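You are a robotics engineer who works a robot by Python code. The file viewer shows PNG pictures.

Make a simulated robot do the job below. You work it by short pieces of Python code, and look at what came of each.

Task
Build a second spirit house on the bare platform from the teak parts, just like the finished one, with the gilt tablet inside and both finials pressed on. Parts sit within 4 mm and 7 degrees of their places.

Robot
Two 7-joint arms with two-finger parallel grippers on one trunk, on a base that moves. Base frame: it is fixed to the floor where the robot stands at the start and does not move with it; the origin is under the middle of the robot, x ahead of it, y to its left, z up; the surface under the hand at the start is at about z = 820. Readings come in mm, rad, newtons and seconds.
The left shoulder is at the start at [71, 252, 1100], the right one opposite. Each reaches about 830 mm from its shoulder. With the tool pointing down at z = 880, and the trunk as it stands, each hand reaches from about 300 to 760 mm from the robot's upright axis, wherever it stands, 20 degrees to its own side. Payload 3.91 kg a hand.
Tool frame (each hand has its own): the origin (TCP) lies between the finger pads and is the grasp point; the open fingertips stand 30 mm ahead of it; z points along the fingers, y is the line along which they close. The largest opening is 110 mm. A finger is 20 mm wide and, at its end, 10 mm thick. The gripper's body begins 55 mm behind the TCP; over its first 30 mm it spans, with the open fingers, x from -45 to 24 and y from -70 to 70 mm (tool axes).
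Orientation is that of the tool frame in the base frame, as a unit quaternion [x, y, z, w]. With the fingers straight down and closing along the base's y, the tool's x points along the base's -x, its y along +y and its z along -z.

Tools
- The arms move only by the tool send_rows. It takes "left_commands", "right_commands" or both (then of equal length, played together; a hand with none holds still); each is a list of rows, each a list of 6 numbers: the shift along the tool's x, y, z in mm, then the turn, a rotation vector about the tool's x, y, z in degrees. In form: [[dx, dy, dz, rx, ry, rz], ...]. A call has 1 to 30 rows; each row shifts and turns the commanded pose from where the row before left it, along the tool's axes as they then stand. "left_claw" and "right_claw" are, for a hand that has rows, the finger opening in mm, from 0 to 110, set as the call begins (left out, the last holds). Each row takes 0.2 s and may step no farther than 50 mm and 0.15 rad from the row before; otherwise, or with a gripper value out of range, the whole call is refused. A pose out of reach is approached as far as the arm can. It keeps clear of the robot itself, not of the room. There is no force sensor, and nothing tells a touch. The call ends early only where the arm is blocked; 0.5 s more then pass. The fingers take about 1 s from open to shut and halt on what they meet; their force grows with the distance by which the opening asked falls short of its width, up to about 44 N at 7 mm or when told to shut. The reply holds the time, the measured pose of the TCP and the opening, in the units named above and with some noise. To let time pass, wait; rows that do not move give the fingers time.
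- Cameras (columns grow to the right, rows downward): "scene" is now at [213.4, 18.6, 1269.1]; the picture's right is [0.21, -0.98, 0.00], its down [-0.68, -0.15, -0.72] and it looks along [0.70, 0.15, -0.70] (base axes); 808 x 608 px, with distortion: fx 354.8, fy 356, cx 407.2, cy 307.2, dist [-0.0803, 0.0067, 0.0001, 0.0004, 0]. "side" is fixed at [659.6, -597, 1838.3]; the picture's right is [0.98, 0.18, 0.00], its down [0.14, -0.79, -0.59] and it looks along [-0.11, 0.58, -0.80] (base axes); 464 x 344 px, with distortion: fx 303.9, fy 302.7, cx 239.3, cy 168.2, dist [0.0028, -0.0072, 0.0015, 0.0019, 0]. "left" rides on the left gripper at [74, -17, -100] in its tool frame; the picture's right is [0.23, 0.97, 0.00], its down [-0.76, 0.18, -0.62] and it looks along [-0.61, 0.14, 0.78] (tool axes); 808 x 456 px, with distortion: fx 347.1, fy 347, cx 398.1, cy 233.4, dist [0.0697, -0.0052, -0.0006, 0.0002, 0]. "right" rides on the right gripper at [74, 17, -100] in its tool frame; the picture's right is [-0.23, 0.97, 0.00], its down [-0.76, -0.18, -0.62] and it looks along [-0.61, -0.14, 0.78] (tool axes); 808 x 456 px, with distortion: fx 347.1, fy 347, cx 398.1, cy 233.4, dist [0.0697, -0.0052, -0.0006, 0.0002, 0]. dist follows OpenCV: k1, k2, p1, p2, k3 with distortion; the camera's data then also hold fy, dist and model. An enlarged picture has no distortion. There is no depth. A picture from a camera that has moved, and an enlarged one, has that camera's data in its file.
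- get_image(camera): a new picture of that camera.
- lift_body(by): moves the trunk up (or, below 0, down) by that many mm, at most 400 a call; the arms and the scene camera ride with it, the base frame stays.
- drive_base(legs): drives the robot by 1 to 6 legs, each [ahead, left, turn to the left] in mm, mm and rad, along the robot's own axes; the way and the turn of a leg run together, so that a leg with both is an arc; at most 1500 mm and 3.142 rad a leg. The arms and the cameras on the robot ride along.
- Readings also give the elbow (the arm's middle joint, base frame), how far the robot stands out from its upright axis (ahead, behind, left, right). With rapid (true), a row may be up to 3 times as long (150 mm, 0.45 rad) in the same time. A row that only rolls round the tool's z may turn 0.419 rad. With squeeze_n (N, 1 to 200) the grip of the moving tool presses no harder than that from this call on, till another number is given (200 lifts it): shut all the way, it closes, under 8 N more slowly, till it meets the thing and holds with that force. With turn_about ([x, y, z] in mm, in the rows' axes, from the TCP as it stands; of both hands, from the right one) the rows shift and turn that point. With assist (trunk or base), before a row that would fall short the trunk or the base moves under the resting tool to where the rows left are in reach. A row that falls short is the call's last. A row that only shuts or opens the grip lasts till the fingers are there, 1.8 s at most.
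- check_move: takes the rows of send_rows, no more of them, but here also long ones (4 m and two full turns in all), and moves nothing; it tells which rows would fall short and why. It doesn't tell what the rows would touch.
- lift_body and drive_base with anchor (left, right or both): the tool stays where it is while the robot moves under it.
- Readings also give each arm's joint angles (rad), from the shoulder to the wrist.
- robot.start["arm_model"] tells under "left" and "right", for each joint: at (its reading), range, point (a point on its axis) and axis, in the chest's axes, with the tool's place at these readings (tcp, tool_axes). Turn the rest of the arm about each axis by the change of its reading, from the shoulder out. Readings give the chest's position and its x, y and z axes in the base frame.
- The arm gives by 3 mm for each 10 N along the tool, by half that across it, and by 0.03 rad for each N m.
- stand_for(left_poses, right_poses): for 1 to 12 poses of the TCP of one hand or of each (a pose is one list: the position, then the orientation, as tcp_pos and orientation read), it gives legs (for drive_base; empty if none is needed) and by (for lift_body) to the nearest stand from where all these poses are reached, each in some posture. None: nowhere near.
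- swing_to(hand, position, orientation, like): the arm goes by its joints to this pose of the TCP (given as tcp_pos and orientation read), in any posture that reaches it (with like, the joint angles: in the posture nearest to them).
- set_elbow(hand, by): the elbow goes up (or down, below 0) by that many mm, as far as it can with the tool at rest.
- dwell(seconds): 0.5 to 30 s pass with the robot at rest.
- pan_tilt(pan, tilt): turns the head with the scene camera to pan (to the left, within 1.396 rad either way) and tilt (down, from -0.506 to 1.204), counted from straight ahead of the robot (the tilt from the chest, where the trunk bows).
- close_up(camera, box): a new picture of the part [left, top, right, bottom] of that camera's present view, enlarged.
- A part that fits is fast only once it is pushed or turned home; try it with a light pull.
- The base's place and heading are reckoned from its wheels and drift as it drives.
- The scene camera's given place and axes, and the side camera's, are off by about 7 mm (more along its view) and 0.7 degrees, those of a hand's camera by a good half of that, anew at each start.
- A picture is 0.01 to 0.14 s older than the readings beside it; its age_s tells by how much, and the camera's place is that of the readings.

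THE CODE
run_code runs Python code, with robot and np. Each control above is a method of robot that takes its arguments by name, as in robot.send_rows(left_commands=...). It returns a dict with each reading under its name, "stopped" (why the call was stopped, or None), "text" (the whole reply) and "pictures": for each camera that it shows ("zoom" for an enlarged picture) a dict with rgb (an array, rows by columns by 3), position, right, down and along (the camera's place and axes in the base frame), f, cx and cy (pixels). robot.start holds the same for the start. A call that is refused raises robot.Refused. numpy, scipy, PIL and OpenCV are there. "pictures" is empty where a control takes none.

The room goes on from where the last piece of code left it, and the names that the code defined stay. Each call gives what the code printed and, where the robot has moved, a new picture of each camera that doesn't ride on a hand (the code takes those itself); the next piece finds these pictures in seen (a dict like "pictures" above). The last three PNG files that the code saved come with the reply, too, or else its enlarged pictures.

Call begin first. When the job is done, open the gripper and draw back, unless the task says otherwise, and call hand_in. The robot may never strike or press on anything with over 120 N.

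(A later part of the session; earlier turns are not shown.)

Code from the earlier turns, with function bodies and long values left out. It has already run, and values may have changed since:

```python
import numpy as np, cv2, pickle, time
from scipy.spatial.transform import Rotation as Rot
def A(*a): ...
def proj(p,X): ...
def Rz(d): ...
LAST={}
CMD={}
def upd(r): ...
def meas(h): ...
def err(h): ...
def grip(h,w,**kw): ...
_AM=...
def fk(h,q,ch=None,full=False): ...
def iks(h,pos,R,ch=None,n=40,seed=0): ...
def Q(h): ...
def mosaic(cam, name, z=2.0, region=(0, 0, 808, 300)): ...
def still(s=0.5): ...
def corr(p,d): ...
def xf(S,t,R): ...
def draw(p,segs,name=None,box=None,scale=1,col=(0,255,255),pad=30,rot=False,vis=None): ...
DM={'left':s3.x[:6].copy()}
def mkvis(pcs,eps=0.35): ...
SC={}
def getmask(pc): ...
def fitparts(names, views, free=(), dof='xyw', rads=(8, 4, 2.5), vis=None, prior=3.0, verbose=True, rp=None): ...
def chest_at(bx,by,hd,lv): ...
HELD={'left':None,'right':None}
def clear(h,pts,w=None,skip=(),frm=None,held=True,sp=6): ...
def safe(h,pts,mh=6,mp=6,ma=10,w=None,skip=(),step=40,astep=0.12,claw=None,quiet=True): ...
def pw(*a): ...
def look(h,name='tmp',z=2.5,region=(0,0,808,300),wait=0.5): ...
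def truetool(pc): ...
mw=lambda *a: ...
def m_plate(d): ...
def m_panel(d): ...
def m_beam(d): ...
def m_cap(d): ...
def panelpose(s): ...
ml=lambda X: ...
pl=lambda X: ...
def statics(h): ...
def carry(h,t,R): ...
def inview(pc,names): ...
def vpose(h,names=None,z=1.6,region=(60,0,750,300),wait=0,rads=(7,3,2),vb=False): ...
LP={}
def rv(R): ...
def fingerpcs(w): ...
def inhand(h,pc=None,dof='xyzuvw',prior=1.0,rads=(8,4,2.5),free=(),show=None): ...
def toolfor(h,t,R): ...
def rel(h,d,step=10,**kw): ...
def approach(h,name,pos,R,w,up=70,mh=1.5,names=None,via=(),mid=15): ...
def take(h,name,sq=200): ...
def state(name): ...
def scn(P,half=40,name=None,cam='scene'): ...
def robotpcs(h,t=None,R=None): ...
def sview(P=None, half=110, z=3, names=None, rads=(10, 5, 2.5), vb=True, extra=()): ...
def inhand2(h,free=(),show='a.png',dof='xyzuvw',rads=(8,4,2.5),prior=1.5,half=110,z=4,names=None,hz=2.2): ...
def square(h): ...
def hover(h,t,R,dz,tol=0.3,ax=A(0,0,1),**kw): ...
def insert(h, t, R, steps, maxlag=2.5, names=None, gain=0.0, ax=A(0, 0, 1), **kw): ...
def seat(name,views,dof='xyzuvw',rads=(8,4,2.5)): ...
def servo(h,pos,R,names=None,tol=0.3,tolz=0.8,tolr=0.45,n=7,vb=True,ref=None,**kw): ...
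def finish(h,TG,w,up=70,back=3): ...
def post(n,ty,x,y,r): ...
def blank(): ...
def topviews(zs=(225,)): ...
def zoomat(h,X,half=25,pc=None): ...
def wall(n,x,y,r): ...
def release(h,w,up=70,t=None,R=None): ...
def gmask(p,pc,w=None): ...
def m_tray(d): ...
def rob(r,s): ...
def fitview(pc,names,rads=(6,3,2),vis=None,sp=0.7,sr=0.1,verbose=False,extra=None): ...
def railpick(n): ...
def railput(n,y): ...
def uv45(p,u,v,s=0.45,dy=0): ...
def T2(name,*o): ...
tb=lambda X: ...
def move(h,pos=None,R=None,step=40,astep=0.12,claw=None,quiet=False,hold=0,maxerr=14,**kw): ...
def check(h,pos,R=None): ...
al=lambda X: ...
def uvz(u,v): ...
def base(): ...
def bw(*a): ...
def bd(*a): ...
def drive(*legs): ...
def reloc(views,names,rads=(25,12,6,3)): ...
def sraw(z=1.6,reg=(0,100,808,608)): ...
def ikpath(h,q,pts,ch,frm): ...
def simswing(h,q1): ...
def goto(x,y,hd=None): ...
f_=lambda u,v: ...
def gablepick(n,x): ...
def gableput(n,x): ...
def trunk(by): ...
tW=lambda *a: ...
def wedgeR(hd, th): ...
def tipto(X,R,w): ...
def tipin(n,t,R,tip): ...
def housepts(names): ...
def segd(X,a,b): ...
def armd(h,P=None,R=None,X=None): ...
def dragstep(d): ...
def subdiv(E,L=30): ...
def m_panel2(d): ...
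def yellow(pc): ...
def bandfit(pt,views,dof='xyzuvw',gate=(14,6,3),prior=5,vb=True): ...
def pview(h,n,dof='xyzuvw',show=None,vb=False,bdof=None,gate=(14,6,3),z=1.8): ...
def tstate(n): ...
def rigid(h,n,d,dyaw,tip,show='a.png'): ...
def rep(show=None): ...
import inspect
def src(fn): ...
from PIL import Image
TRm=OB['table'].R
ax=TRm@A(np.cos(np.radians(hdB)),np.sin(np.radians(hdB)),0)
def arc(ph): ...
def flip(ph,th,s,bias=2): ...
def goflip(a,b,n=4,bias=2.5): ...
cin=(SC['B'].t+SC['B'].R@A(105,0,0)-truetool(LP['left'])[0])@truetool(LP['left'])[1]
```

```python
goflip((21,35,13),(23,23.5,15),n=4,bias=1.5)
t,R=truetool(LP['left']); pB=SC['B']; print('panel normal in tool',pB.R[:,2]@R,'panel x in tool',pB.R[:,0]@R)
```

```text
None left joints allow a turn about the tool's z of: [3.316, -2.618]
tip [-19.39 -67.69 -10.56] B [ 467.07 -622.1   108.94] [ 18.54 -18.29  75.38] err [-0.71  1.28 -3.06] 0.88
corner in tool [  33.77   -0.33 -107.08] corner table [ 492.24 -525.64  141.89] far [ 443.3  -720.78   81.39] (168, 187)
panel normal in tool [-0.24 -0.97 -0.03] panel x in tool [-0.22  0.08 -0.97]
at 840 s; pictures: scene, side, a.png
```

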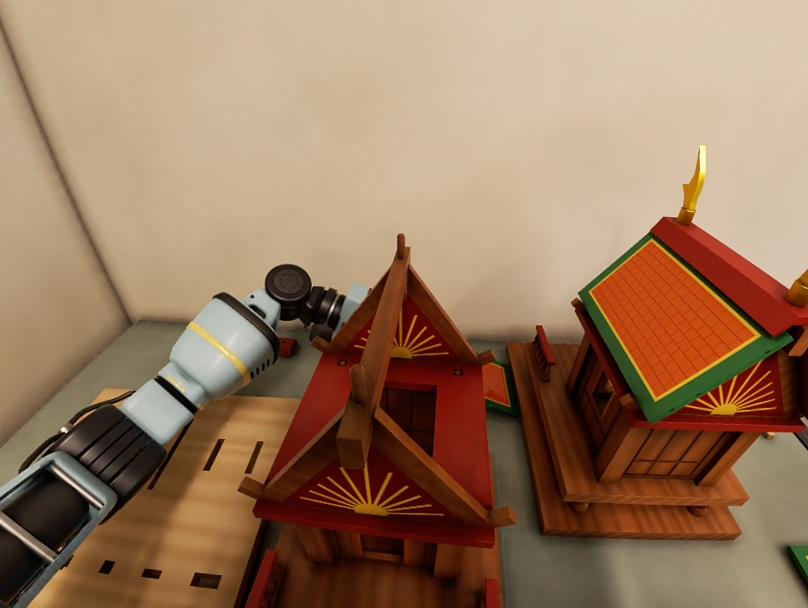

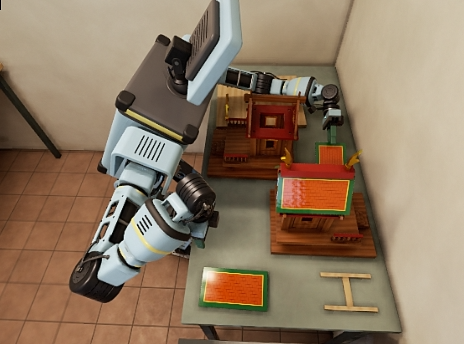

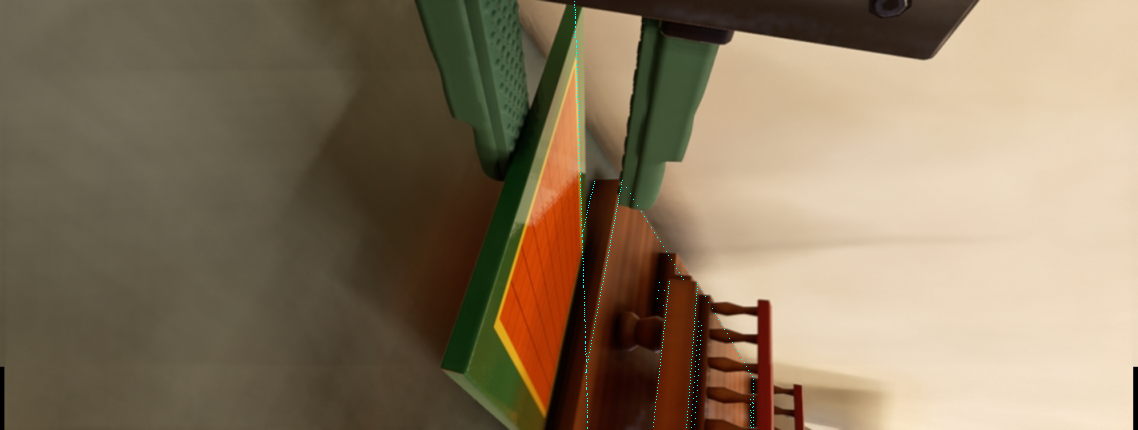

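```python
pc=look('left',z=1.8,region=(0,0,808,330),wait=0); t,R=truetool(pc); LP['left']=pc
Rp=Rot.from_rotvec(np.cross(A(0,0,1),ax)*np.radians(22)).as_matrix()@TRm@Rz(89.3); pB=SC['B']; pB.R=Rp; pB.t=t+R@A(2.8,15,14)-Rp@A(105,0,0)
fp=[xf(p,t,R) for p in fingerpcs(LAST['left_opening'])]
for rad in (6,4,2.5): s=fitparts(['B'],[pc],[],'xyzuvw',(rad,),vis=mkvis(pB.pieces()+fp),prior=0.7,verbose=True)
Cn=pB.t+pB.R@A(105,0,0); print('corner in tool',(Cn-t)@R,'far',tb(pB.t+pB.R@A(-105,0,6)),tstate('B'),'normal',pB.R[:,2]@R,'x',pB.R[:,0]@R)
draw(pc,pB.edges(),'a.png',vis=mkvis(pB.pieces()+fp),rot=True,scale=0.9);
```

```text
['B'] n 385 med 0.44 in 0.69 {} sd [0.07 0.16 0.1  0.01 0.03 0.03]
['B'] n 411 med 0.40 in 0.74 {} sd [0.07 0.17 0.1  0.02 0.03 0.02]
['B'] n 383 med 0.36 in 0.84 {} sd [0.08 0.18 0.11 0.02 0.03 0.03]
corner in tool [ 2.91 15.67 15.13] far [ 519.34 -828.48    4.59] (array([ 520.27, -729.  ,   38.72]), array([  0.  , -22.21,  89.46])) normal [-0.   -1.   -0.02] x [ 0.01  0.02 -1.  ]
at 840 s; pictures: a.png
```

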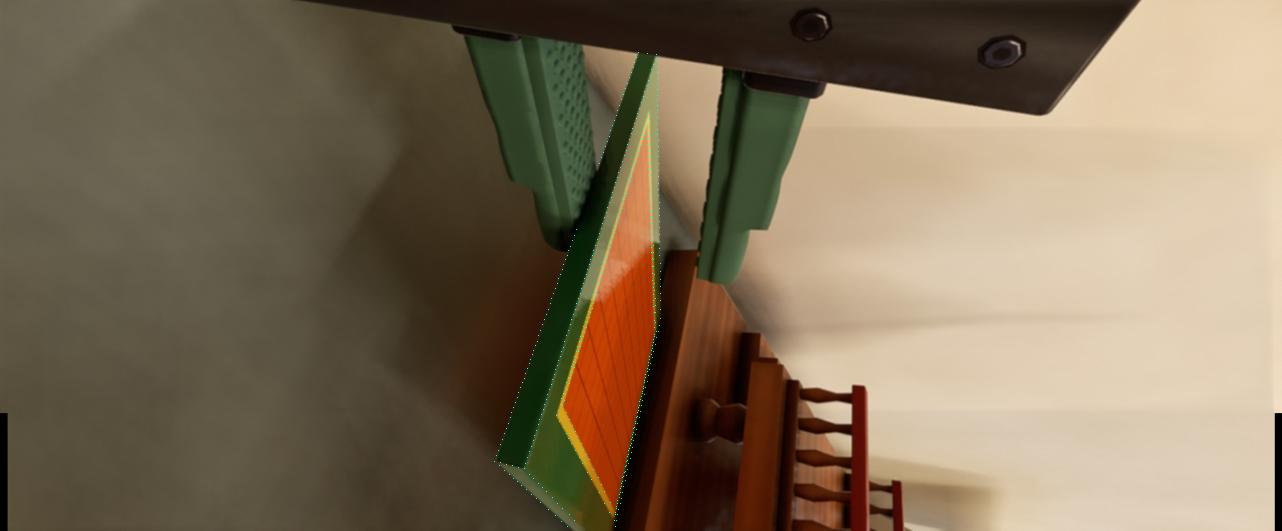

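```python
Rc=CMD['left'][1]
rel('left',Rc@A(0,0,2.0),step=2); rel('left',Rc@A(0,3,0),step=2); grip('left',22); rel('left',Rc@A(0,4,0),step=2); grip('left',14)
def fitB(n='B',h='left',show='a.png',c=None,prior=0.7):
    pc=look(h,z=1.8,region=(0,0,808,330),wait=0.5); t,R=truetool(pc); LP[h]=pc; p=SC[n]
    if c is not None: p.t=t+R@c-p.R@A(105,0,0)
    fp=[xf(q,t,R) for q in fingerpcs(LAST[h+'_opening'])]
    for rad in (6,4,2.5): s=fitparts([n],[pc],[],'xyzuvw',(rad,),vis=mkvis(p.pieces()+fp),prior=prior,verbose=rad==2.5)
    Cn=p.t+p.R@A(105,0,0); print('corner in tool',(Cn-t)@R,tstate(n),'normal',p.R[:,2]@R,'x',p.R[:,0]@R)
    if show: draw(pc,p.edges(),show,vis=mkvis(p.pieces()+fp),rot=True,scale=0.9)
    return t,R
fitB(c=A(2.9,7.3,13.5));
```

```text
left opening 22.3 err [-1.46  1.9  -3.01] [0.3  0.03 0.19] left joints allow a turn about the tool's z of: [3.316, -2.618]
left opening 14.2 err [-1.87  2.42 -2.65] [0.3  0.03 0.19] left joints allow a turn about the tool's z of: [3.316, -2.967]
['B'] n 328 med 0.34 in 0.83 {} sd [0.1  0.28 0.16 0.02 0.03 0.04]
corner in tool [ 1.9   8.06 15.21] (array([ 520.26, -730.41,   38.94]), array([ -0.06, -22.11,  89.39])) normal [-0.   -1.   -0.03] x [ 0.01  0.03 -1.  ]
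at 844 s; pictures: scene, side, a.png
```

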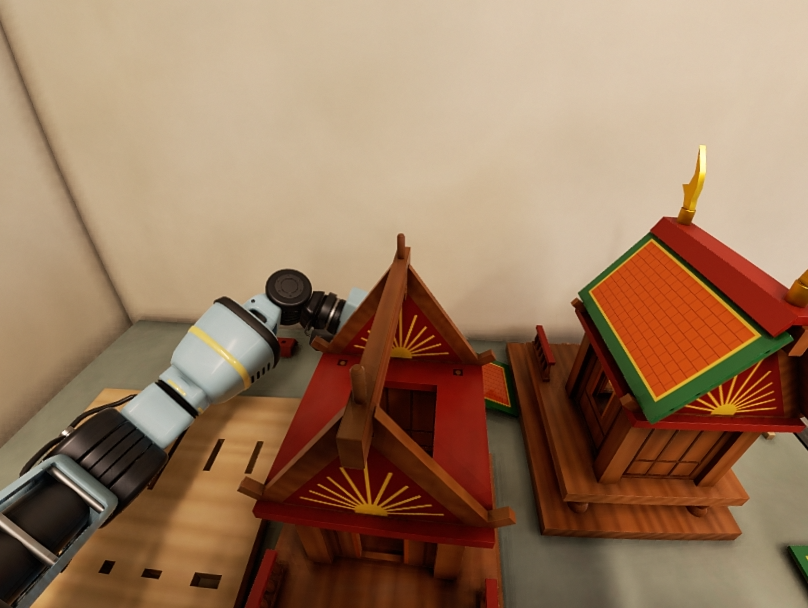

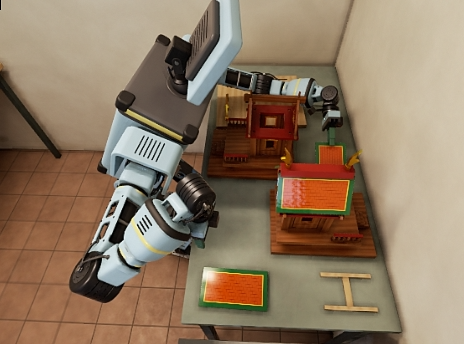

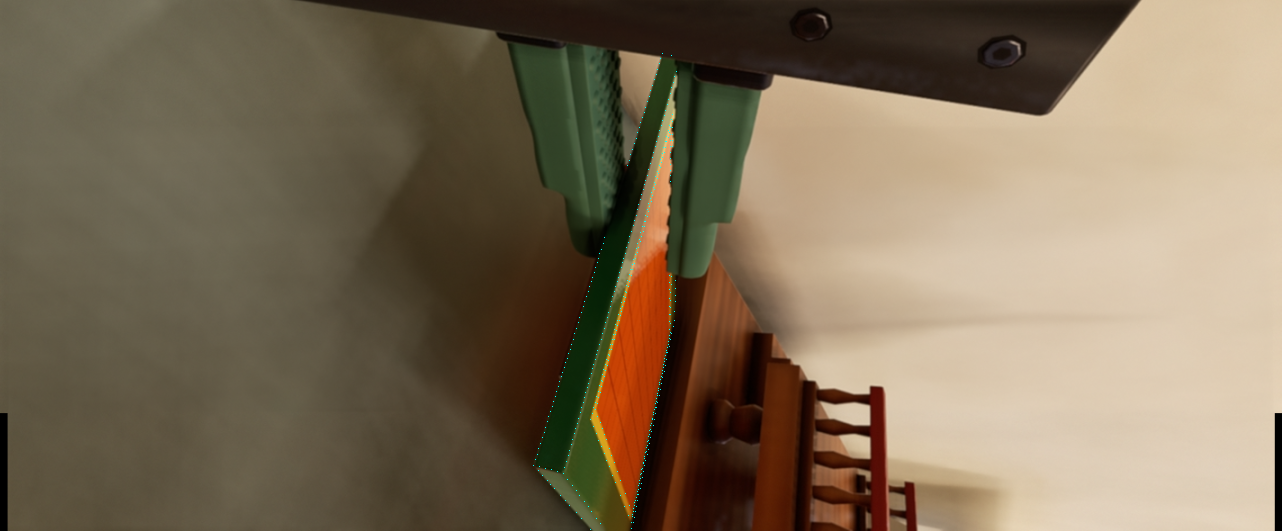

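```python
rel('left',Rc@A(0,0,2.0),step=2); fitB(c=A(2.5,7.6,13.5),show=None)
grip('left',0,squeeze_n=200); t,R=fitB(c=A(2.5,3,13.5))
```

```text
['B'] n 326 med 0.36 in 0.85 {} sd [0.1  0.29 0.16 0.02 0.03 0.04]
corner in tool [ 2.1   8.17 14.41] (array([ 521.63, -730.78,   38.76]), array([ -0.11, -22.21,  89.55])) normal [-0.   -1.   -0.03] x [ 0.01  0.03 -1.  ]
left opening 5.1 err [-0.69  2.84 -2.35] [0.3  0.03 0.19] left joints allow a turn about the tool's z of: [3.316, -2.967]
['B'] n 203 med 0.47 in 0.59 {} sd [0.18 0.34 0.19 0.03 0.07 0.07]
corner in tool [ 2.23  3.44 13.02] (array([ 522.96, -731.52,   43.85]), array([ -0.94, -22.03,  90.38])) normal [ 0.01 -1.   -0.03] x [ 0.02  0.03 -1.  ]
at 846 s; pictures: scene, side, a.png
```

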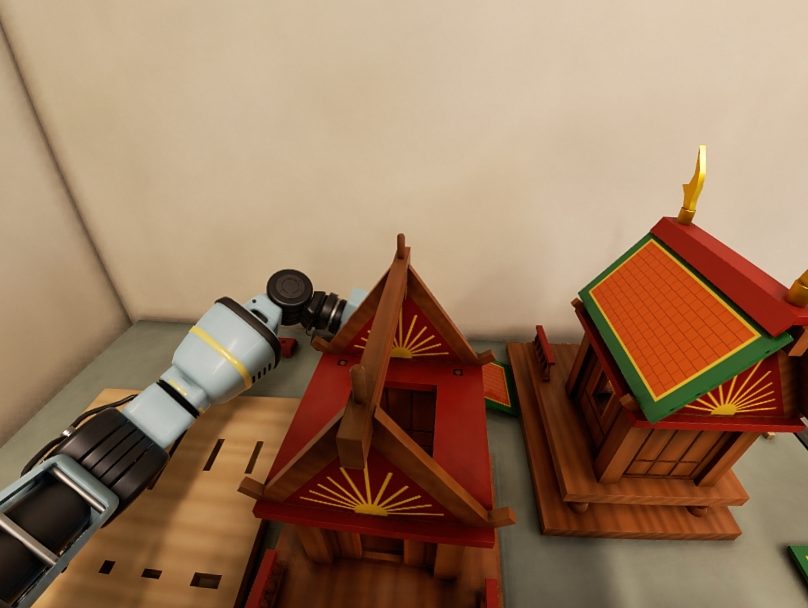

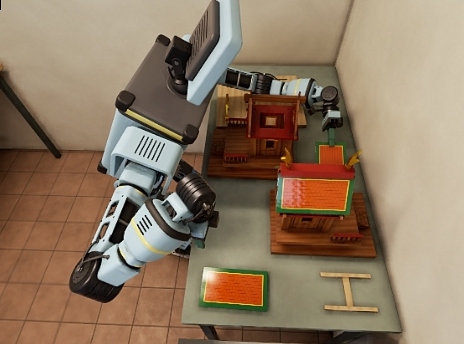

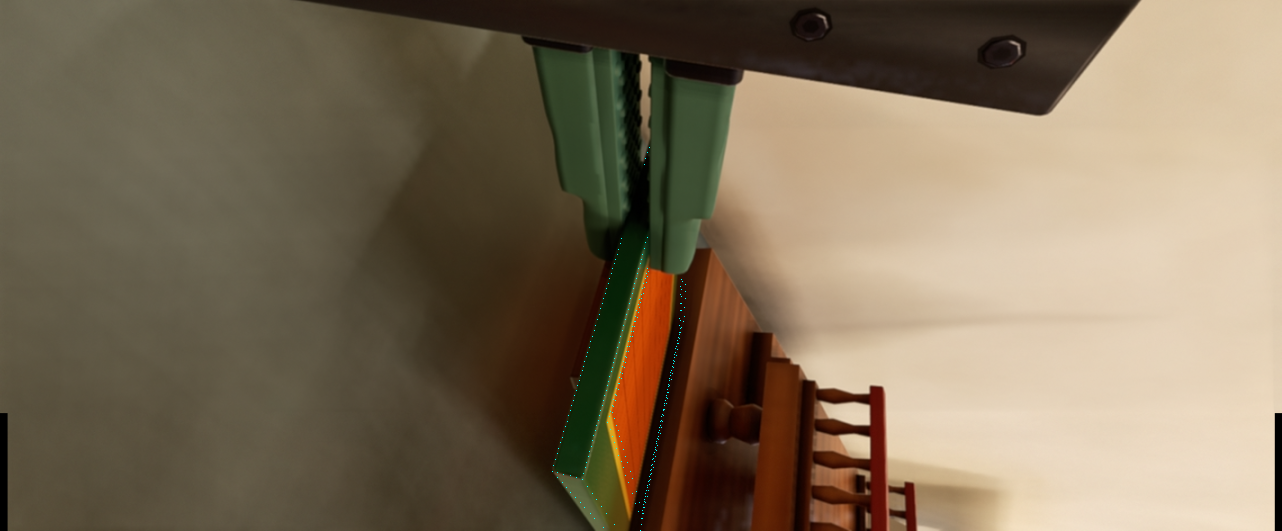

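```python
HELD['left']=('B',None,None)
Rin=np.c_[A(0,0,-1),A(1,0,0),A(0,-1,0)]; Rin=Rot.from_rotvec(np.radians([0,-0.6,0])).as_matrix()@Rin
HELD['left']=('B',A(2.2,3,14)-Rin@A(105,0,0),Rin); carry('left',t,R); print(tstate('B'))
rel('left',-ax*8+A(0,0,6),step=3); rel('left',A(0,0,40)-ax*10,step=8)
t,R=truetool(look('left',z=1.5)); carry('left',t,R); t,R=fitB(prior=1.5); print(LAST['left_opening'],err('left'))
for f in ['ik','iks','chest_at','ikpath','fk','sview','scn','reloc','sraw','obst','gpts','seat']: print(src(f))
```

```text
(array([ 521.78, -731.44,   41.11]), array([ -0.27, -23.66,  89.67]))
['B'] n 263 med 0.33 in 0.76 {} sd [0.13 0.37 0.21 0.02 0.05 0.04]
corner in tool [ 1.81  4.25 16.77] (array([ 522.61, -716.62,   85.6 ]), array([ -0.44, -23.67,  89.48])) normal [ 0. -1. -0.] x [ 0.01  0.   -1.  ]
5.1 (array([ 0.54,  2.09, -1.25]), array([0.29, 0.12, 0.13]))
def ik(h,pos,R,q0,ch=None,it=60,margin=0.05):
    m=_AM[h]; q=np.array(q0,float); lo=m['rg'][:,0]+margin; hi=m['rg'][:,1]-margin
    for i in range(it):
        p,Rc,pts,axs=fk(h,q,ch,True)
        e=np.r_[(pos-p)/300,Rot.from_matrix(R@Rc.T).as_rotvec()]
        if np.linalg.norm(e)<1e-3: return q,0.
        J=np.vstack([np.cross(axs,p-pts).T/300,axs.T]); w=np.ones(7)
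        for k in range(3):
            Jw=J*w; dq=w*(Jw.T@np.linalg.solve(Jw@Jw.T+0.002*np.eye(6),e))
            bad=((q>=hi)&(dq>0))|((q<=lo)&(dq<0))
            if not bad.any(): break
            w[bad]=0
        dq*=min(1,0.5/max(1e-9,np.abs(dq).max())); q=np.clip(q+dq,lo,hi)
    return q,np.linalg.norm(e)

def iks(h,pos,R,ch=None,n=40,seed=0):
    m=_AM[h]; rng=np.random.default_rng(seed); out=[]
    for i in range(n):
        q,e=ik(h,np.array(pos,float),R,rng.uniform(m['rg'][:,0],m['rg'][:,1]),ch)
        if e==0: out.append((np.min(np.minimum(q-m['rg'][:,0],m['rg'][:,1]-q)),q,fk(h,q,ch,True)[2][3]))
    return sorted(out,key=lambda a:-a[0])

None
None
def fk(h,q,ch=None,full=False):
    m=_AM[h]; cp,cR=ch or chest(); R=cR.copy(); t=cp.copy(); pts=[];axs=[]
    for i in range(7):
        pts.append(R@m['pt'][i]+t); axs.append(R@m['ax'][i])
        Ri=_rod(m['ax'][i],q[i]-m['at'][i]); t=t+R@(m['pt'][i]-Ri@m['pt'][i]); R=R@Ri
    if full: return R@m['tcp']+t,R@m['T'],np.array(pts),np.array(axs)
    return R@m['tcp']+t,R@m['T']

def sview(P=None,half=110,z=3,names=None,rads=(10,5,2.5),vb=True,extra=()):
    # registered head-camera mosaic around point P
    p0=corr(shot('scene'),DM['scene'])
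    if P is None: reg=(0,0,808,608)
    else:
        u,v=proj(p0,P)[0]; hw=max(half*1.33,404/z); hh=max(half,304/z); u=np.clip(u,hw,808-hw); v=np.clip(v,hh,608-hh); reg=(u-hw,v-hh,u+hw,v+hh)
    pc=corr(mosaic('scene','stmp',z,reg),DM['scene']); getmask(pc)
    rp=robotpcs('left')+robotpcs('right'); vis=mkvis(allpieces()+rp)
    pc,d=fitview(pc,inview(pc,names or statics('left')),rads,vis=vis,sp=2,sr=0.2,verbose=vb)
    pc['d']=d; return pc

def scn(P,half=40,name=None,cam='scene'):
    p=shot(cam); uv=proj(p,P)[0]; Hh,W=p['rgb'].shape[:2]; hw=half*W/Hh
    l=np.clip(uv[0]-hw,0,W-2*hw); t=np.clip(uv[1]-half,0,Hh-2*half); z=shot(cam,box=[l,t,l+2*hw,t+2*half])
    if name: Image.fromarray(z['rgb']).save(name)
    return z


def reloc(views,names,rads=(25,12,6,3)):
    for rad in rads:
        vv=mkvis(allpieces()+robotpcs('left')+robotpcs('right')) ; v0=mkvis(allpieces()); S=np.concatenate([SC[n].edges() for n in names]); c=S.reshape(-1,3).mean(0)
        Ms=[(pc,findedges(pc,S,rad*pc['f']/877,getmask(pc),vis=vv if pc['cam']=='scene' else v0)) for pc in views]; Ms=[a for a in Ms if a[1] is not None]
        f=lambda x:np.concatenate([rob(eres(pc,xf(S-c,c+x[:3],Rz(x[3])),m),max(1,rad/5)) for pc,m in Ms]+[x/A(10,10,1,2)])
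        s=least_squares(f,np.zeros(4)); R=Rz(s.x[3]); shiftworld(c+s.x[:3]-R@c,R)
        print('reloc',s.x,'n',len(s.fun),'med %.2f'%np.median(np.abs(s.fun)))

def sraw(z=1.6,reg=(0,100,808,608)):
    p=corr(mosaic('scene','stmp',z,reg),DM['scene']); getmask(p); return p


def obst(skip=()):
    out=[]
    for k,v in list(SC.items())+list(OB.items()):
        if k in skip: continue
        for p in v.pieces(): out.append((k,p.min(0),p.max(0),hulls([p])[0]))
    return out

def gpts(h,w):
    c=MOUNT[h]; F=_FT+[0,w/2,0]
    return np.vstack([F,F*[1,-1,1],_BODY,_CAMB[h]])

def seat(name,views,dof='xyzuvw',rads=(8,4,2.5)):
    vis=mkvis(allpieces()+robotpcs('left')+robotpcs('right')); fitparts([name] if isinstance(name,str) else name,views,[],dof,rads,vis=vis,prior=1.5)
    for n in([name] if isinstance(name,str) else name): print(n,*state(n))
at 850 s; pictures: scene, side, a.png
```

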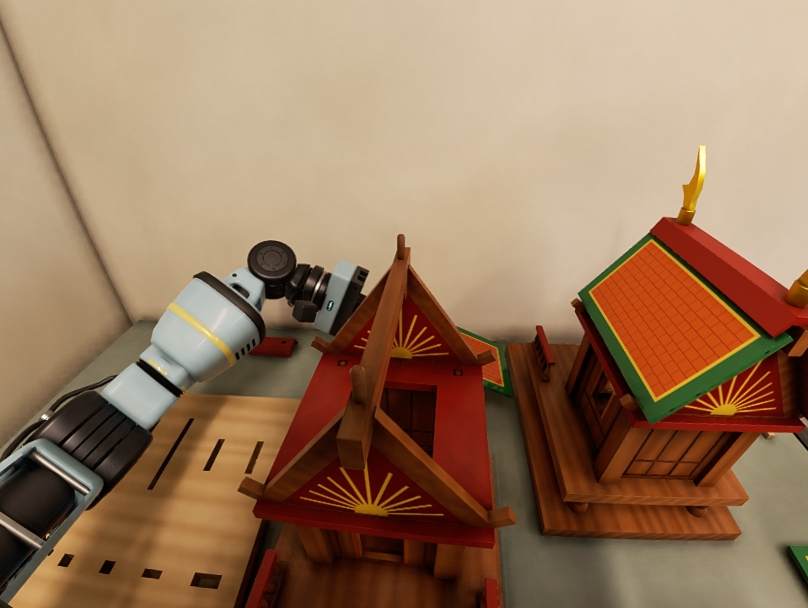

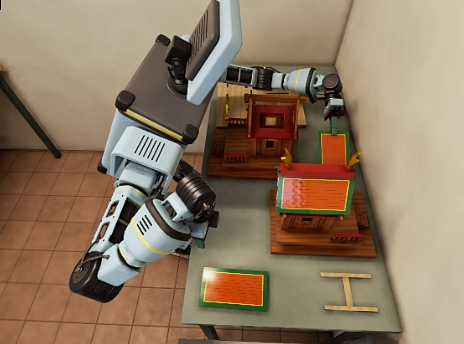

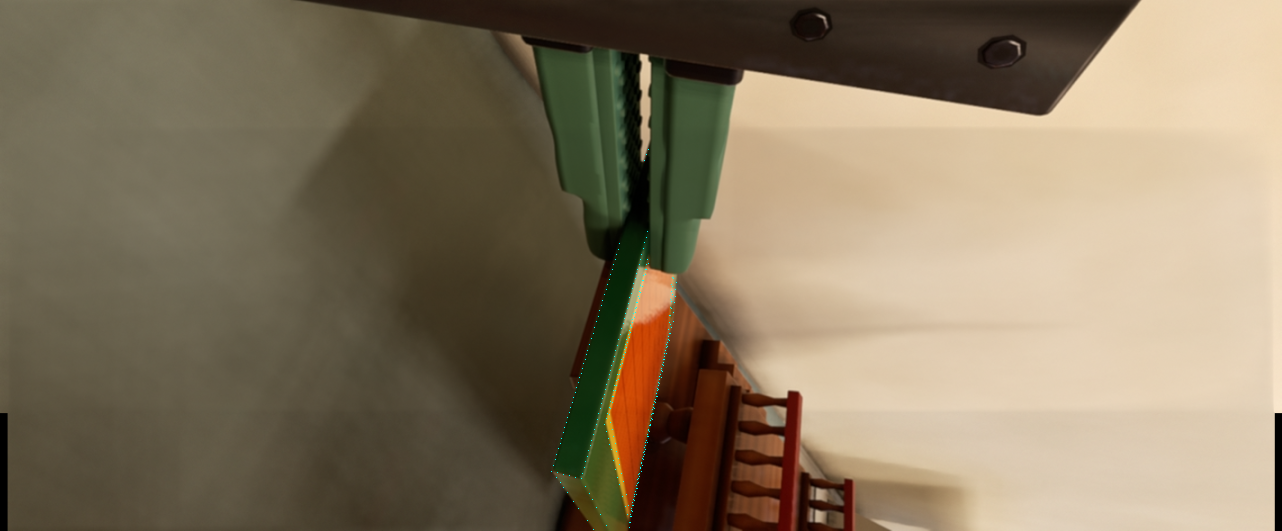

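```python
print(_AM['left']['rg'],Q('left'),Q('right'))
PLR=SC['plat'].R
def ptarget(s,flipx=True):
    t_,R_=panelpose(s); t_=A(0,s*44.6,193.4)
    R_=R_@Rz(180) if flipx else R_   # the held end (+x of the panel) is at the front
    return pw(*t_),PLR@R_
for s in(1,-1):
    P,Rt=toolfor('left',*ptarget(s)); print(s,P,Rt.round(2))
    for b in[(-60,100,7),(-120,100,7),(-120,40,7),(-180,60,7),(-60,0,7),(0,-40,7),(-100,-60,7),(-60,100,-10),(0,160,-20)]:
        for lv in(0,70):
            o=iks('left',P,Rt,chest_at(*b,lv),n=14)
            print(b,lv,[(round(m,2),q.round(1).tolist()) for m,q,e in o[:1]])
blank()
```

```text
[[-1.15  2.97]
 [-0.4   2.57]
 [-2.57  2.57]
 [ 0.03  2.51]
 [-2.86  2.86]
 [-2.01  2.01]
 [-3.    3.  ]] [ 1.53  0.53 -0.66  1.17  1.89 -1.3   0.47] [ 0.13  1.54  0.99  2.34  2.   -2.01  0.85]
1 [ 500.26  264.28 1091.17] [[ 0.05  0.09  0.99]
 [-0.58 -0.81  0.11]
 [ 0.82 -0.58  0.01]]
(-60, 100, 7) 0 [(np.float64(0.33), [2.1, 0.6, -1.6, 2.2, -0.0, -1.6, -2.1])]
(-60, 100, 7) 70 [(np.float64(0.43), [2.0, 0.5, -1.9, 2.1, -0.1, -1.6, -1.9])]
(-120, 100, 7) 0 [(np.float64(0.55), [2.0, 0.5, -1.5, 2.0, -0.1, -1.4, -2.2])]
(-120, 100, 7) 70 [(np.float64(0.62), [2.0, 0.5, -1.8, 1.9, -0.1, -1.4, -1.9])]
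(-120, 40, 7) 0 [(np.float64(0.5), [2.1, 0.7, -1.6, 2.0, -0.0, -1.3, -2.2])]
(-120, 40, 7) 70 [(np.float64(0.61), [2.0, 0.6, -1.9, 1.9, -0.2, -1.3, -1.9])]
(-180, 60, 7) 0 [(np.float64(0.76), [2.1, 0.5, -1.6, 1.8, -0.0, -1.2, -2.1])]
(-180, 60, 7) 70 [(np.float64(0.76), [2.0, 0.5, -1.8, 1.6, -0.1, -1.2, -1.9])]
(-60, 0, 7) 0 [(np.float64(0.26), [2.3, 0.9, -1.9, 2.3, -0.0, -1.4, -2.0])]
(-60, 0, 7) 70 [(np.float64(0.37), [2.1, 0.8, -2.0, 2.1, -0.2, -1.4, -1.8])]
(0, -40, 7) 0 [(np.float64(0.05), [1.1, 0.7, -0.4, 2.5, -0.0, -1.3, -2.9])]
(0, -40, 7) 70 [(np.float64(0.16), [2.2, 1.0, -2.2, 2.4, -0.3, -1.4, -1.8])]
(-100, -60, 7) 0 [(np.float64(0.42), [2.3, 1.0, -1.8, 2.1, -0.0, -1.1, -2.0])]
(-100, -60, 7) 70 [(np.float64(0.5), [2.1, 0.9, -2.1, 2.0, -0.2, -1.1, -1.8])]
(-60, 100, -10) 0 [(np.float64(0.05), [0.9, -0.3, -0.0, 2.5, -0.5, -1.2, 2.4])]
(-60, 100, -10) 70 [(np.float64(0.16), [2.1, 0.9, -2.0, 2.4, -0.2, -1.8, -1.9])]
(0, 160, -20) 0 []
(0, 160, -20) 70 []
-1 [ 510.83  170.78 1095.  ] [[ 0.05 -0.09  0.99]
 [-0.58  0.81  0.11]
 [-0.82 -0.58 -0.01]]
(-60, 100, 7) 0 [(np.float64(0.31), [2.3, 0.2, -1.8, 2.0, 0.2, -1.7, 2.4])]
(-60, 100, 7) 70 [(np.float64(0.28), [2.2, 0.1, -2.1, 1.9, 0.2, -1.6, 2.7])]
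(-120, 100, 7) 0 [(np.float64(0.49), [2.1, 0.2, -1.6, 1.8, 0.0, -1.5, 2.2])]
(-120, 100, 7) 70 [(np.float64(0.31), [2.2, 0.1, -2.1, 1.7, 0.2, -1.4, 2.7])]
(-120, 40, 7) 0 [(np.float64(0.56), [2.2, 0.4, -1.7, 1.9, 0.1, -1.4, 2.3])]
(-120, 40, 7) 70 [(np.float64(0.27), [2.2, 0.3, -2.1, 1.8, 0.1, -1.4, 2.7])]
(-180, 60, 7) 0 [(np.float64(0.68), [2.0, 0.3, -1.5, 1.6, -0.0, -1.3, 2.1])]
(-180, 60, 7) 70 [(np.float64(0.29), [2.2, 0.1, -2.1, 1.5, 0.1, -1.2, 2.7])]
(-60, 0, 7) 0 [(np.float64(0.36), [2.4, 0.5, -1.9, 2.2, 0.1, -1.5, 2.4])]
(-60, 0, 7) 70 [(np.float64(0.23), [2.3, 0.4, -2.2, 2.1, 0.1, -1.5, 2.8])]
(0, -40, 7) 0 [(np.float64(0.11), [-1.0, 2.4, 1.5, 2.4, 0.0, -1.6, 2.2])]
(0, -40, 7) 70 [(np.float64(0.21), [2.4, 0.5, -2.3, 2.3, -0.0, -1.6, 2.8])]
(-100, -60, 7) 0 [(np.float64(0.13), [-0.9, 2.4, 1.3, 2.1, 0.0, -1.3, 2.3])]
(-100, -60, 7) 70 [(np.float64(0.21), [2.3, 0.5, -2.3, 2.0, -0.0, -1.3, 2.8])]
(-60, 100, -10) 0 [(np.float64(0.24), [1.0, -0.1, -0.4, 2.3, 2.4, 1.4, -2.2])]
(-60, 100, -10) 70 [(np.float64(0.18), [0.7, -0.2, -0.3, 2.2, 2.3, 1.0, -2.2])]
(0, 160, -20) 0 [(np.float64(0.05), [0.8, -0.4, -0.5, 2.4, 2.1, 1.3, -2.4])]
(0, 160, -20) 70 [(np.float64(0.05), [0.5, -0.4, -0.4, 2.3, 2.0, 1.0, -2.2])]
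at 850 s; pictures: a.png
```

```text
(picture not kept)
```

```python
print(tb(CMD['left'][0]),tstate('plat'))
pts=[(tW(515,-590,230),wedgeR(-91,18)),(tW(480,-480,320),wedgeR(-75,12)),(tW(430,-400,340),wedgeR(-55,10))]
print(clear('left',pts)); print(check('left',pts))
q=ikpath('left',Q('left'),pts,None,CMD['left']); print(q, fk('left',q,None,True)[2][3], tb(fk('left',q,None,True)[2][3]))
blank()
```

```text
[ 525.21 -608.56  139.78] (array([ 275.31, -643.51,   77.98]), array([ 0.  ,  0.  , -1.69]))
{'hand': (38.6, 'PL'), 'held': (13.3, 'model'), 'arm': (42, None)}
every row is in reach
[ 1.04  1.33 -0.07  1.95  2.05 -0.76  1.11] [ 360.32  722.66 1045.69] [  84.15 -118.05  225.71]
at 850 s; pictures: scene, side, a.png
```

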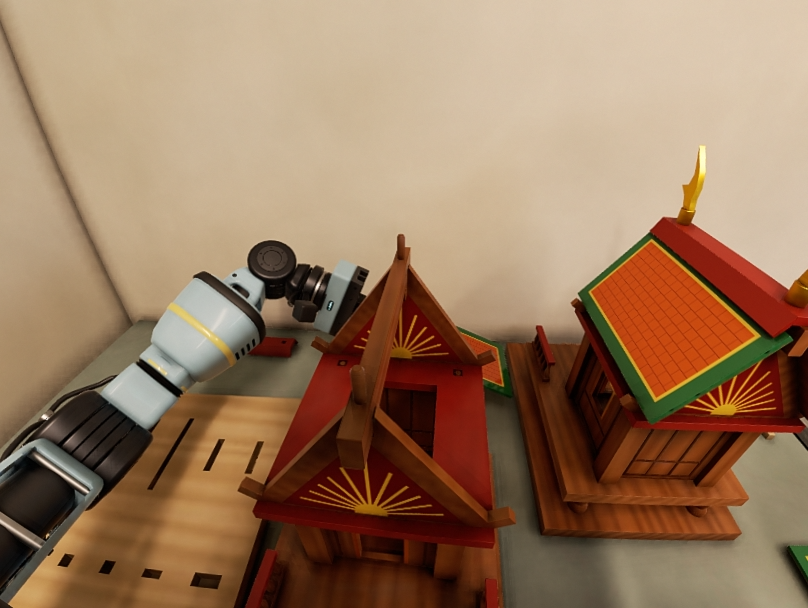

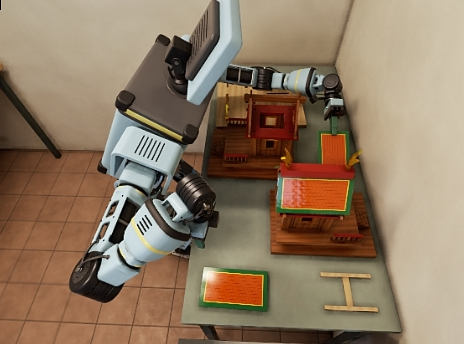

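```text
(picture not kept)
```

```python
pts=[(tW(518,-595,220),wedgeR(-91,18)),(tW(510,-585,330),wedgeR(-91,12)),(tW(500,-585,400),wedgeR(-88,8))]
q=ikpath('left',Q('left'),pts,None,CMD['left']); print(q, tb(fk('left',q,None,True)[2][3]))
print(safe('left',pts,step=20,astep=0.06)); print(tb(np.array(LAST['left_elbow'])),Q('left'),LAST['left_opening'])
trunk(70); t,R=meas('left'); carry('left',t,R); print(tstate('B'),tb(np.array(LAST['left_elbow'])))
t,R=fitB(prior=1.5)
```

```text
[ 1.82  0.58 -0.51  1.28  2.04 -1.29  0.85] [ 272.57 -305.68  231.21]
{'hand': (39.7, 'PL'), 'held': (13.0, 'model'), 'arm': (42, None)}
[ 270.75 -304.29  230.93] [ 1.81  0.58 -0.52  1.29  2.04 -1.29  0.85] 5.1
trunk None  [-436.0, 78.0] [243.4, 150.9, 1183.5] [ 839.2  319.  1285.9] [ 491.5 -254.1 1130.9]
(array([ 504.17, -702.73,  445.96]), array([-0.25, -8.21, 92.65])) [ 268.89 -348.37  288.13]
['B'] n 265 med 0.41 in 0.82 {} sd [0.16 0.39 0.09 0.03 0.05 0.05]
corner in tool [ 1.72  4.06 14.7 ] (array([ 501.91, -703.29,  447.09]), array([-0.11, -8.14, 92.21])) normal [-0. -1. -0.] x [ 0.  0. -1.]
at 856 s; pictures: scene, side, a.png
```

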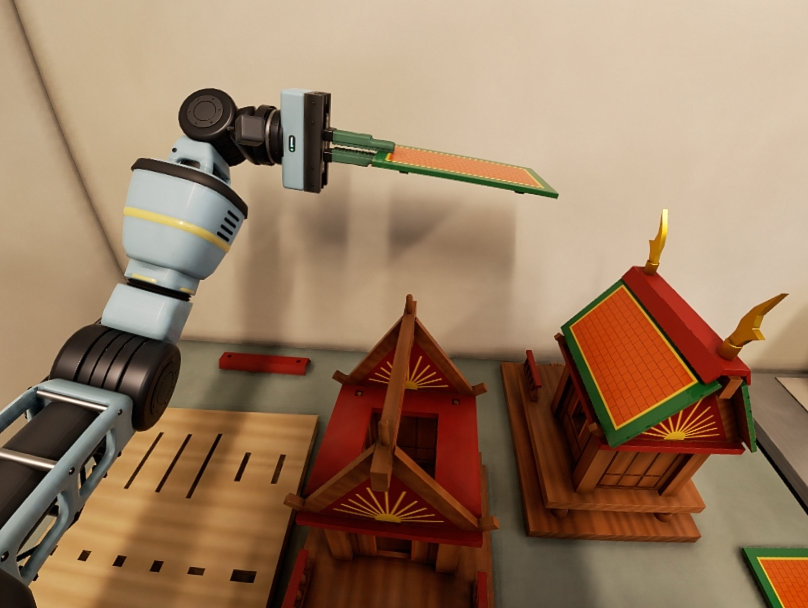

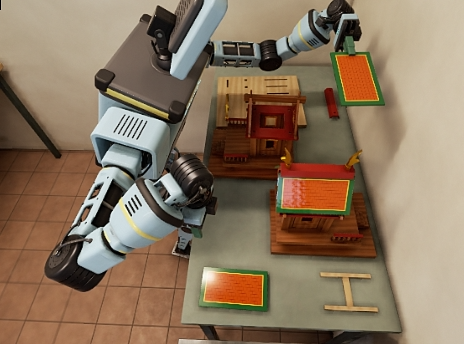

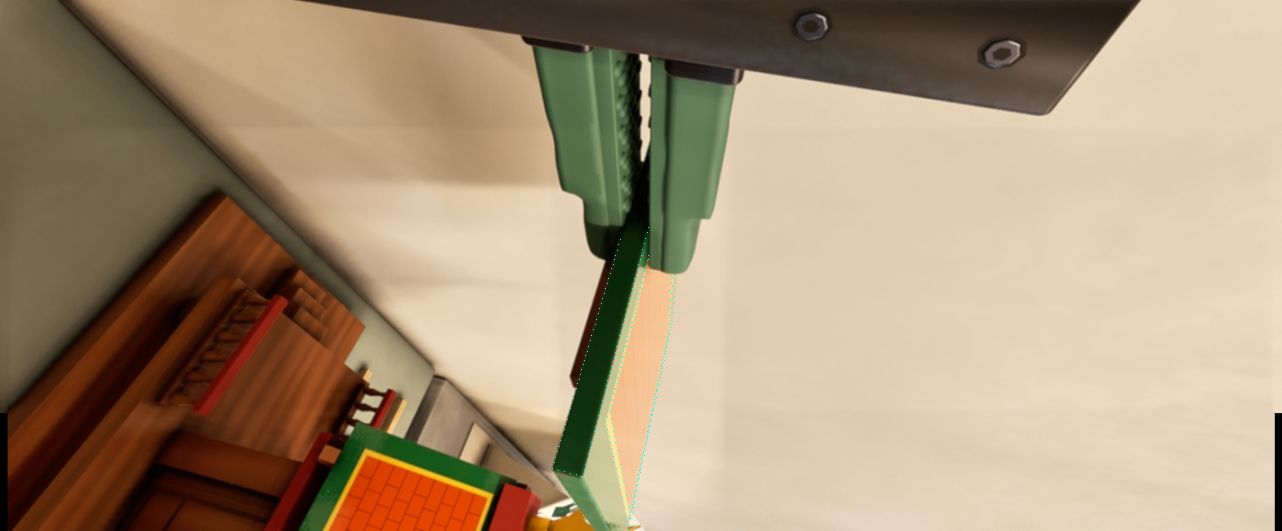

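```python
upd(robot.pan_tilt(pan=0.2,tilt=0.35)); 
ps=corr(mosaic('scene','stmp',4,(280,170,600,400)),DM['scene']); getmask(ps)
t,R=truetool(LP['left']); HELD['left']=('B',A(1.9,3.3,14.5)-np.c_[A(0,0,-1),A(1,0,0),A(0,-1,0)]@A(105,0,0),np.c_[A(0,0,-1),A(1,0,0),A(0,-1,0)]); carry('left',t,R)
pB=SC['B']; fp=[xf(q,t,R) for q in fingerpcs(LAST['left_opening'])]
for rad in (12,6,3): fitparts(['B'],[ps],[],'xyzuvw',(rad,),vis=mkvis(pB.pieces()+fp),prior=1.5)
print((pB.t+pB.R@A(105,0,0)-t)@R, rv(R.T@pB.R@HELD['left'][2].T))
draw(ps,pB.edges(),'a.png',vis=mkvis(pB.pieces()+fp),box='auto',pad=60); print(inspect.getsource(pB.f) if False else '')
```

```text
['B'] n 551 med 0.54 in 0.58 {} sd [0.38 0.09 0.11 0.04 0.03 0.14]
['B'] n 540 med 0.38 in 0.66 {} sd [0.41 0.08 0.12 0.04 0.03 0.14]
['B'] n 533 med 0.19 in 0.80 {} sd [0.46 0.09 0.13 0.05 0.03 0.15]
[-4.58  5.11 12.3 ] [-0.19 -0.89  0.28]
at 857 s; pictures: scene, side, a.png
```

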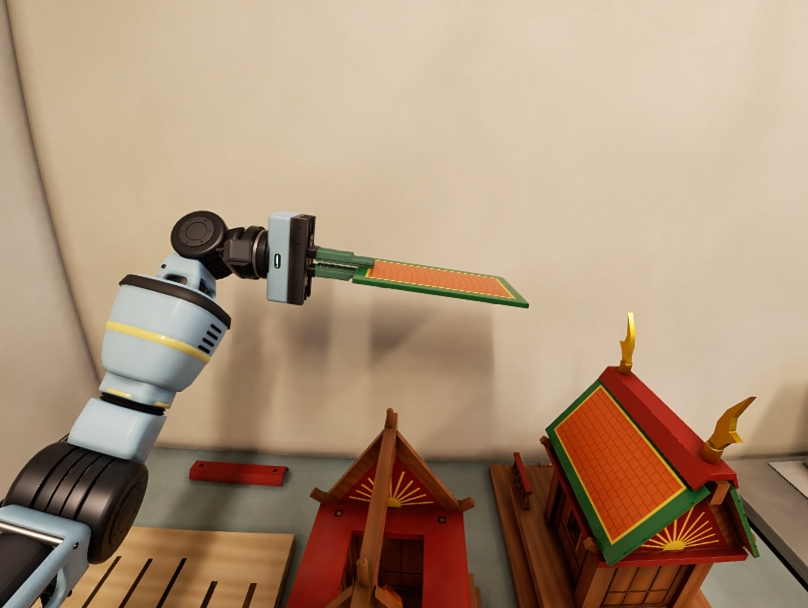

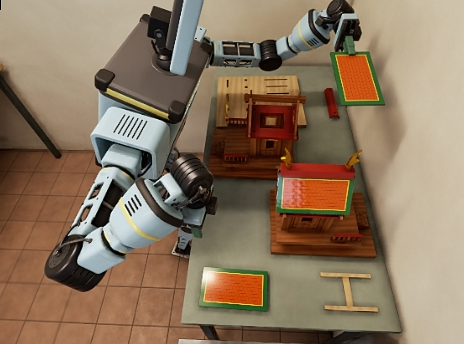

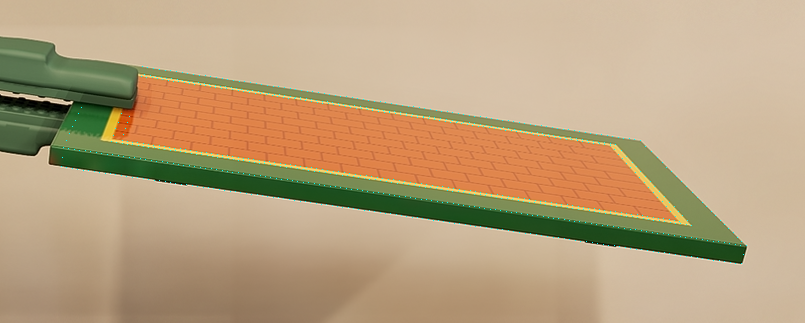

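```python
P0,R0=CMD['left']; Rn=R0@Rz(-55); print(Rn[:,0]); 
if Rn[2,0]<0: Rn=R0@Rz(55)
print(safe('left',[(P0,Rn)],step=20,astep=0.08)); print(Q('left'))
pc=look('left',z=2,region=(200,0,700,456)); t,R=truetool(pc); carry('left',t,R)
ps=corr(mosaic('scene','stmp',4,(280,170,600,400)),DM['scene']); getmask(ps)
fp=[xf(q,t,R) for q in fingerpcs(LAST['left_opening'])]
for rad in (12,6,3): fitparts(['B'],[ps],[],'xyzuvw',(rad,),vis=mkvis(pB.pieces()+fp),prior=1.5)
print((pB.t+pB.R@A(105,0,0)-t)@R, rv(R.T@pB.R@HELD['left'][2].T))
draw(ps,pB.edges(),'a.png',vis=mkvis(pB.pieces()+fp),box='auto',pad=60,scale=1.4);
```

```text
[-0.55 -0.22  0.81]
{'hand': (40, None), 'held': (40, None), 'arm': (42, None)}
[ 1.67  0.44 -0.31  1.2   1.85 -1.43  1.8 ]
['B'] n 286 med 0.14 in 0.87 {} sd [0.23 0.06 0.06 0.03 0.05 0.1 ]
['B'] n 287 med 0.15 in 1.00 {} sd [0.24 0.06 0.07 0.03 0.05 0.1 ]
['B'] n 287 med 0.15 in 1.00 {} sd [0.25 0.07 0.07 0.03 0.05 0.11]
[1.63 1.7  9.44] [-0.32 -0.49  0.48]
at 860 s; pictures: scene, side, a.png
```

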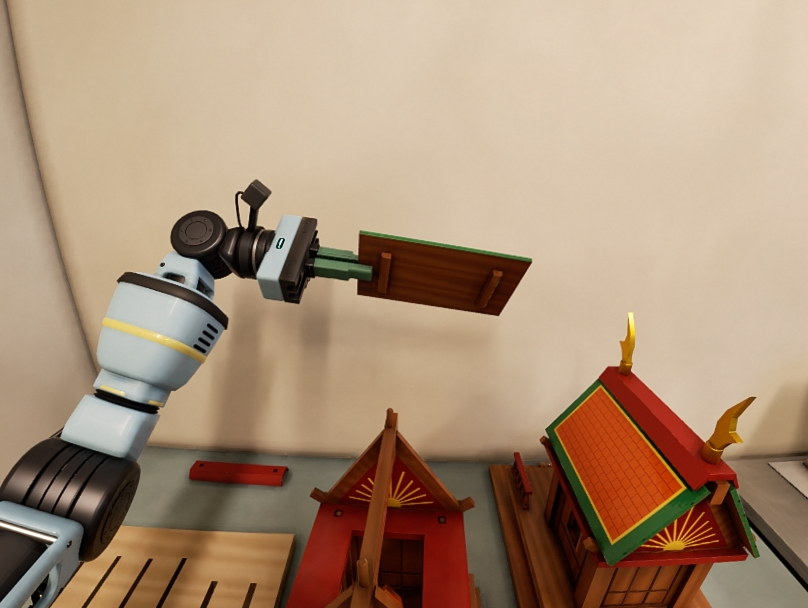

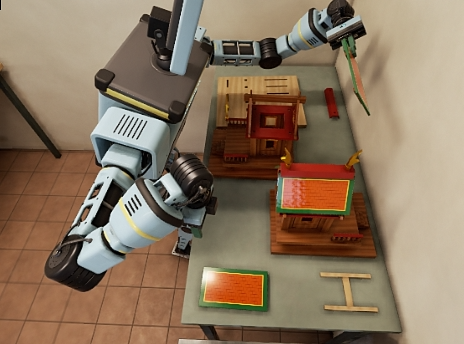

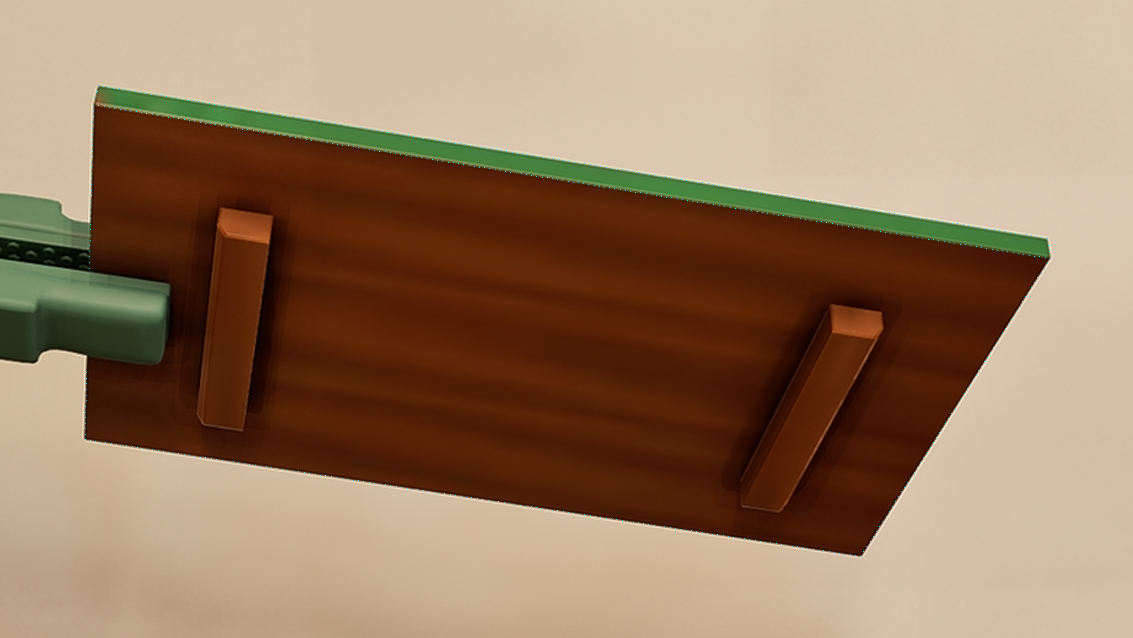

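```python
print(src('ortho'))
import cv2
def planeimg(pc,part,z,xr,yr,k=6):
    xs=np.arange(xr[0],xr[1],1/k); ys=np.arange(yr[0],yr[1],1/k); X,Y=np.meshgrid(xs,ys)
    W=xf(np.c_[X.ravel(),Y.ravel(),np.full(X.size,z)],part.t,part.R); uv=proj(pc,W).astype(np.float32)
    im=cv2.remap(pc['rgb'],uv[:,0].reshape(X.shape),uv[:,1].reshape(X.shape),cv2.INTER_CUBIC); im=np.clip(im.astype(float)*1.6,0,255).astype(np.uint8)
    for x in range(int(np.ceil(xr[0]/10)*10),xr[1],10): cv2.line(im,(int((x-xr[0])*k),0),(int((x-xr[0])*k),12),(0,255,255),1); cv2.putText(im,str(x),(int((x-xr[0])*k)-10,24),0,0.35,(0,255,255))
    for y in range(int(np.ceil(yr[0]/10)*10),yr[1],10): cv2.line(im,(0,int((y-yr[0])*k)),(12,int((y-yr[0])*k)),(0,255,255),1); cv2.putText(im,str(y),(14,int((y-yr[0])*k)+3),0,0.35,(0,255,255))
    return im
ims=[planeimg(ps,pB,z,xr,(-55,55)) for z in(0,-8) for xr in((50,100),(-100,-50))]
Image.fromarray(np.hstack(ims)).save('a.png'); print((ps['position']-pB.t)@pB.R)
```

```text
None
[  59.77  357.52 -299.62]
at 860 s; pictures: a.png
```

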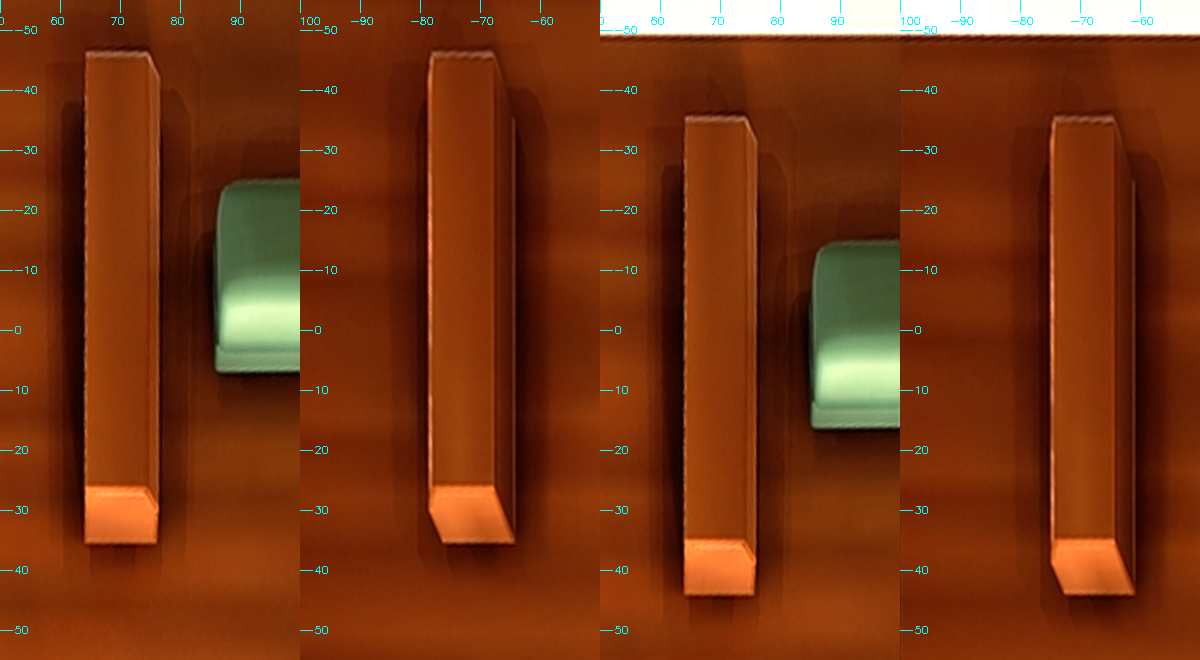

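```python
for n in('A','B'):
    SC[n].d=dict(SC[n].d); SC[n].d['cleats']=[((64.2,-35.5,-8),(76.2,35.5,0)),((-76.2,-35.5,-8),(-64.2,35.5,0))]
print([ (p.min(0).round(1),p.max(0).round(1)) for p in pB.f(pB.d)[0]])
Rin=Rot.from_rotvec(np.radians([-0.2,-0.5,0.2])).as_matrix()@np.c_[A(0,0,-1),A(1,0,0),A(0,-1,0)]
HELD['left']=('B',A(2.5,3.2,11.2)-Rin@A(105,0,0),Rin); carry('left',t,R)
print('lowest',tb(np.vstack(pB.pieces())).min(0) if False else (np.vstack(pB.pieces())[:,2].min()),tb(np.array(LAST['left_elbow'])),tb(np.array(LAST['right_elbow'])))
O,Rb=base(); print(O)
# would the turn be continuous from the new stand?
for b in[(-120,60,7),(-170,60,7),(-120,0,7),(-120,60,20),(-150,0,20)]:
    ch=chest_at(*b,70); q0=Q('left'); p0,R0=fk('left',q0,ch); P,Rt=toolfor('left',*ptarget(1)); n_=ptarget(1)[1][:,2]
    pts=[(pw(-130,110,380),Rz(-25)@Rt),(P+n_*80,Rt),(P,Rt)]
    q=ikpath('left',q0,pts,ch,(p0,R0)); print(b,tb(p0),q, None if q is None else tb(fk('left',q,ch,True)[2][3]))
blank()
```

```text
[(array([-105. ,  -60.5,    0. ]), array([105. ,  60.5,   6. ])), (array([ 70., -35.,  -8.]), array([76., 35.,  0.])), (array([-76., -35.,  -8.]), array([-70.,  35.,   0.]))]
lowest 1206.1907548394372 [ 266.66 -340.68  293.73] [ -162.39 -1252.33   376.83]
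[211.4 151.4   0. ]
(-120, 60, 7) [ 144.18 -532.84  466.82] [ 0.88 -0.07 -0.32  1.88 -0.41 -0.85  2.9 ] [-248.32 -489.57   73.99]
(-170, 60, 7) [  94.68 -525.76  466.82] [ 0.98 -0.12 -0.27  1.67 -0.42 -0.74  2.9 ] [-269.59 -497.58   96.49]
(-120, 0, 7) [ 135.68 -592.24  466.82] [ 0.89  0.09 -0.27  1.91 -0.25 -0.84  2.9 ] [-251.87 -495.05   75.41]
(-120, 60, 20) [  89.08 -395.72  466.82] [ 0.97 -0.25 -0.46  1.63 -0.42 -0.73  2.9 ] [-273.32 -499.25  100.95]
(-150, 0, 20) [  50.89 -450.87  466.82] [ 1.08 -0.13 -0.41  1.51 -0.27 -0.65  2.9 ] [-287.27 -509.91  117.44]
at 860 s; pictures: a.png
```

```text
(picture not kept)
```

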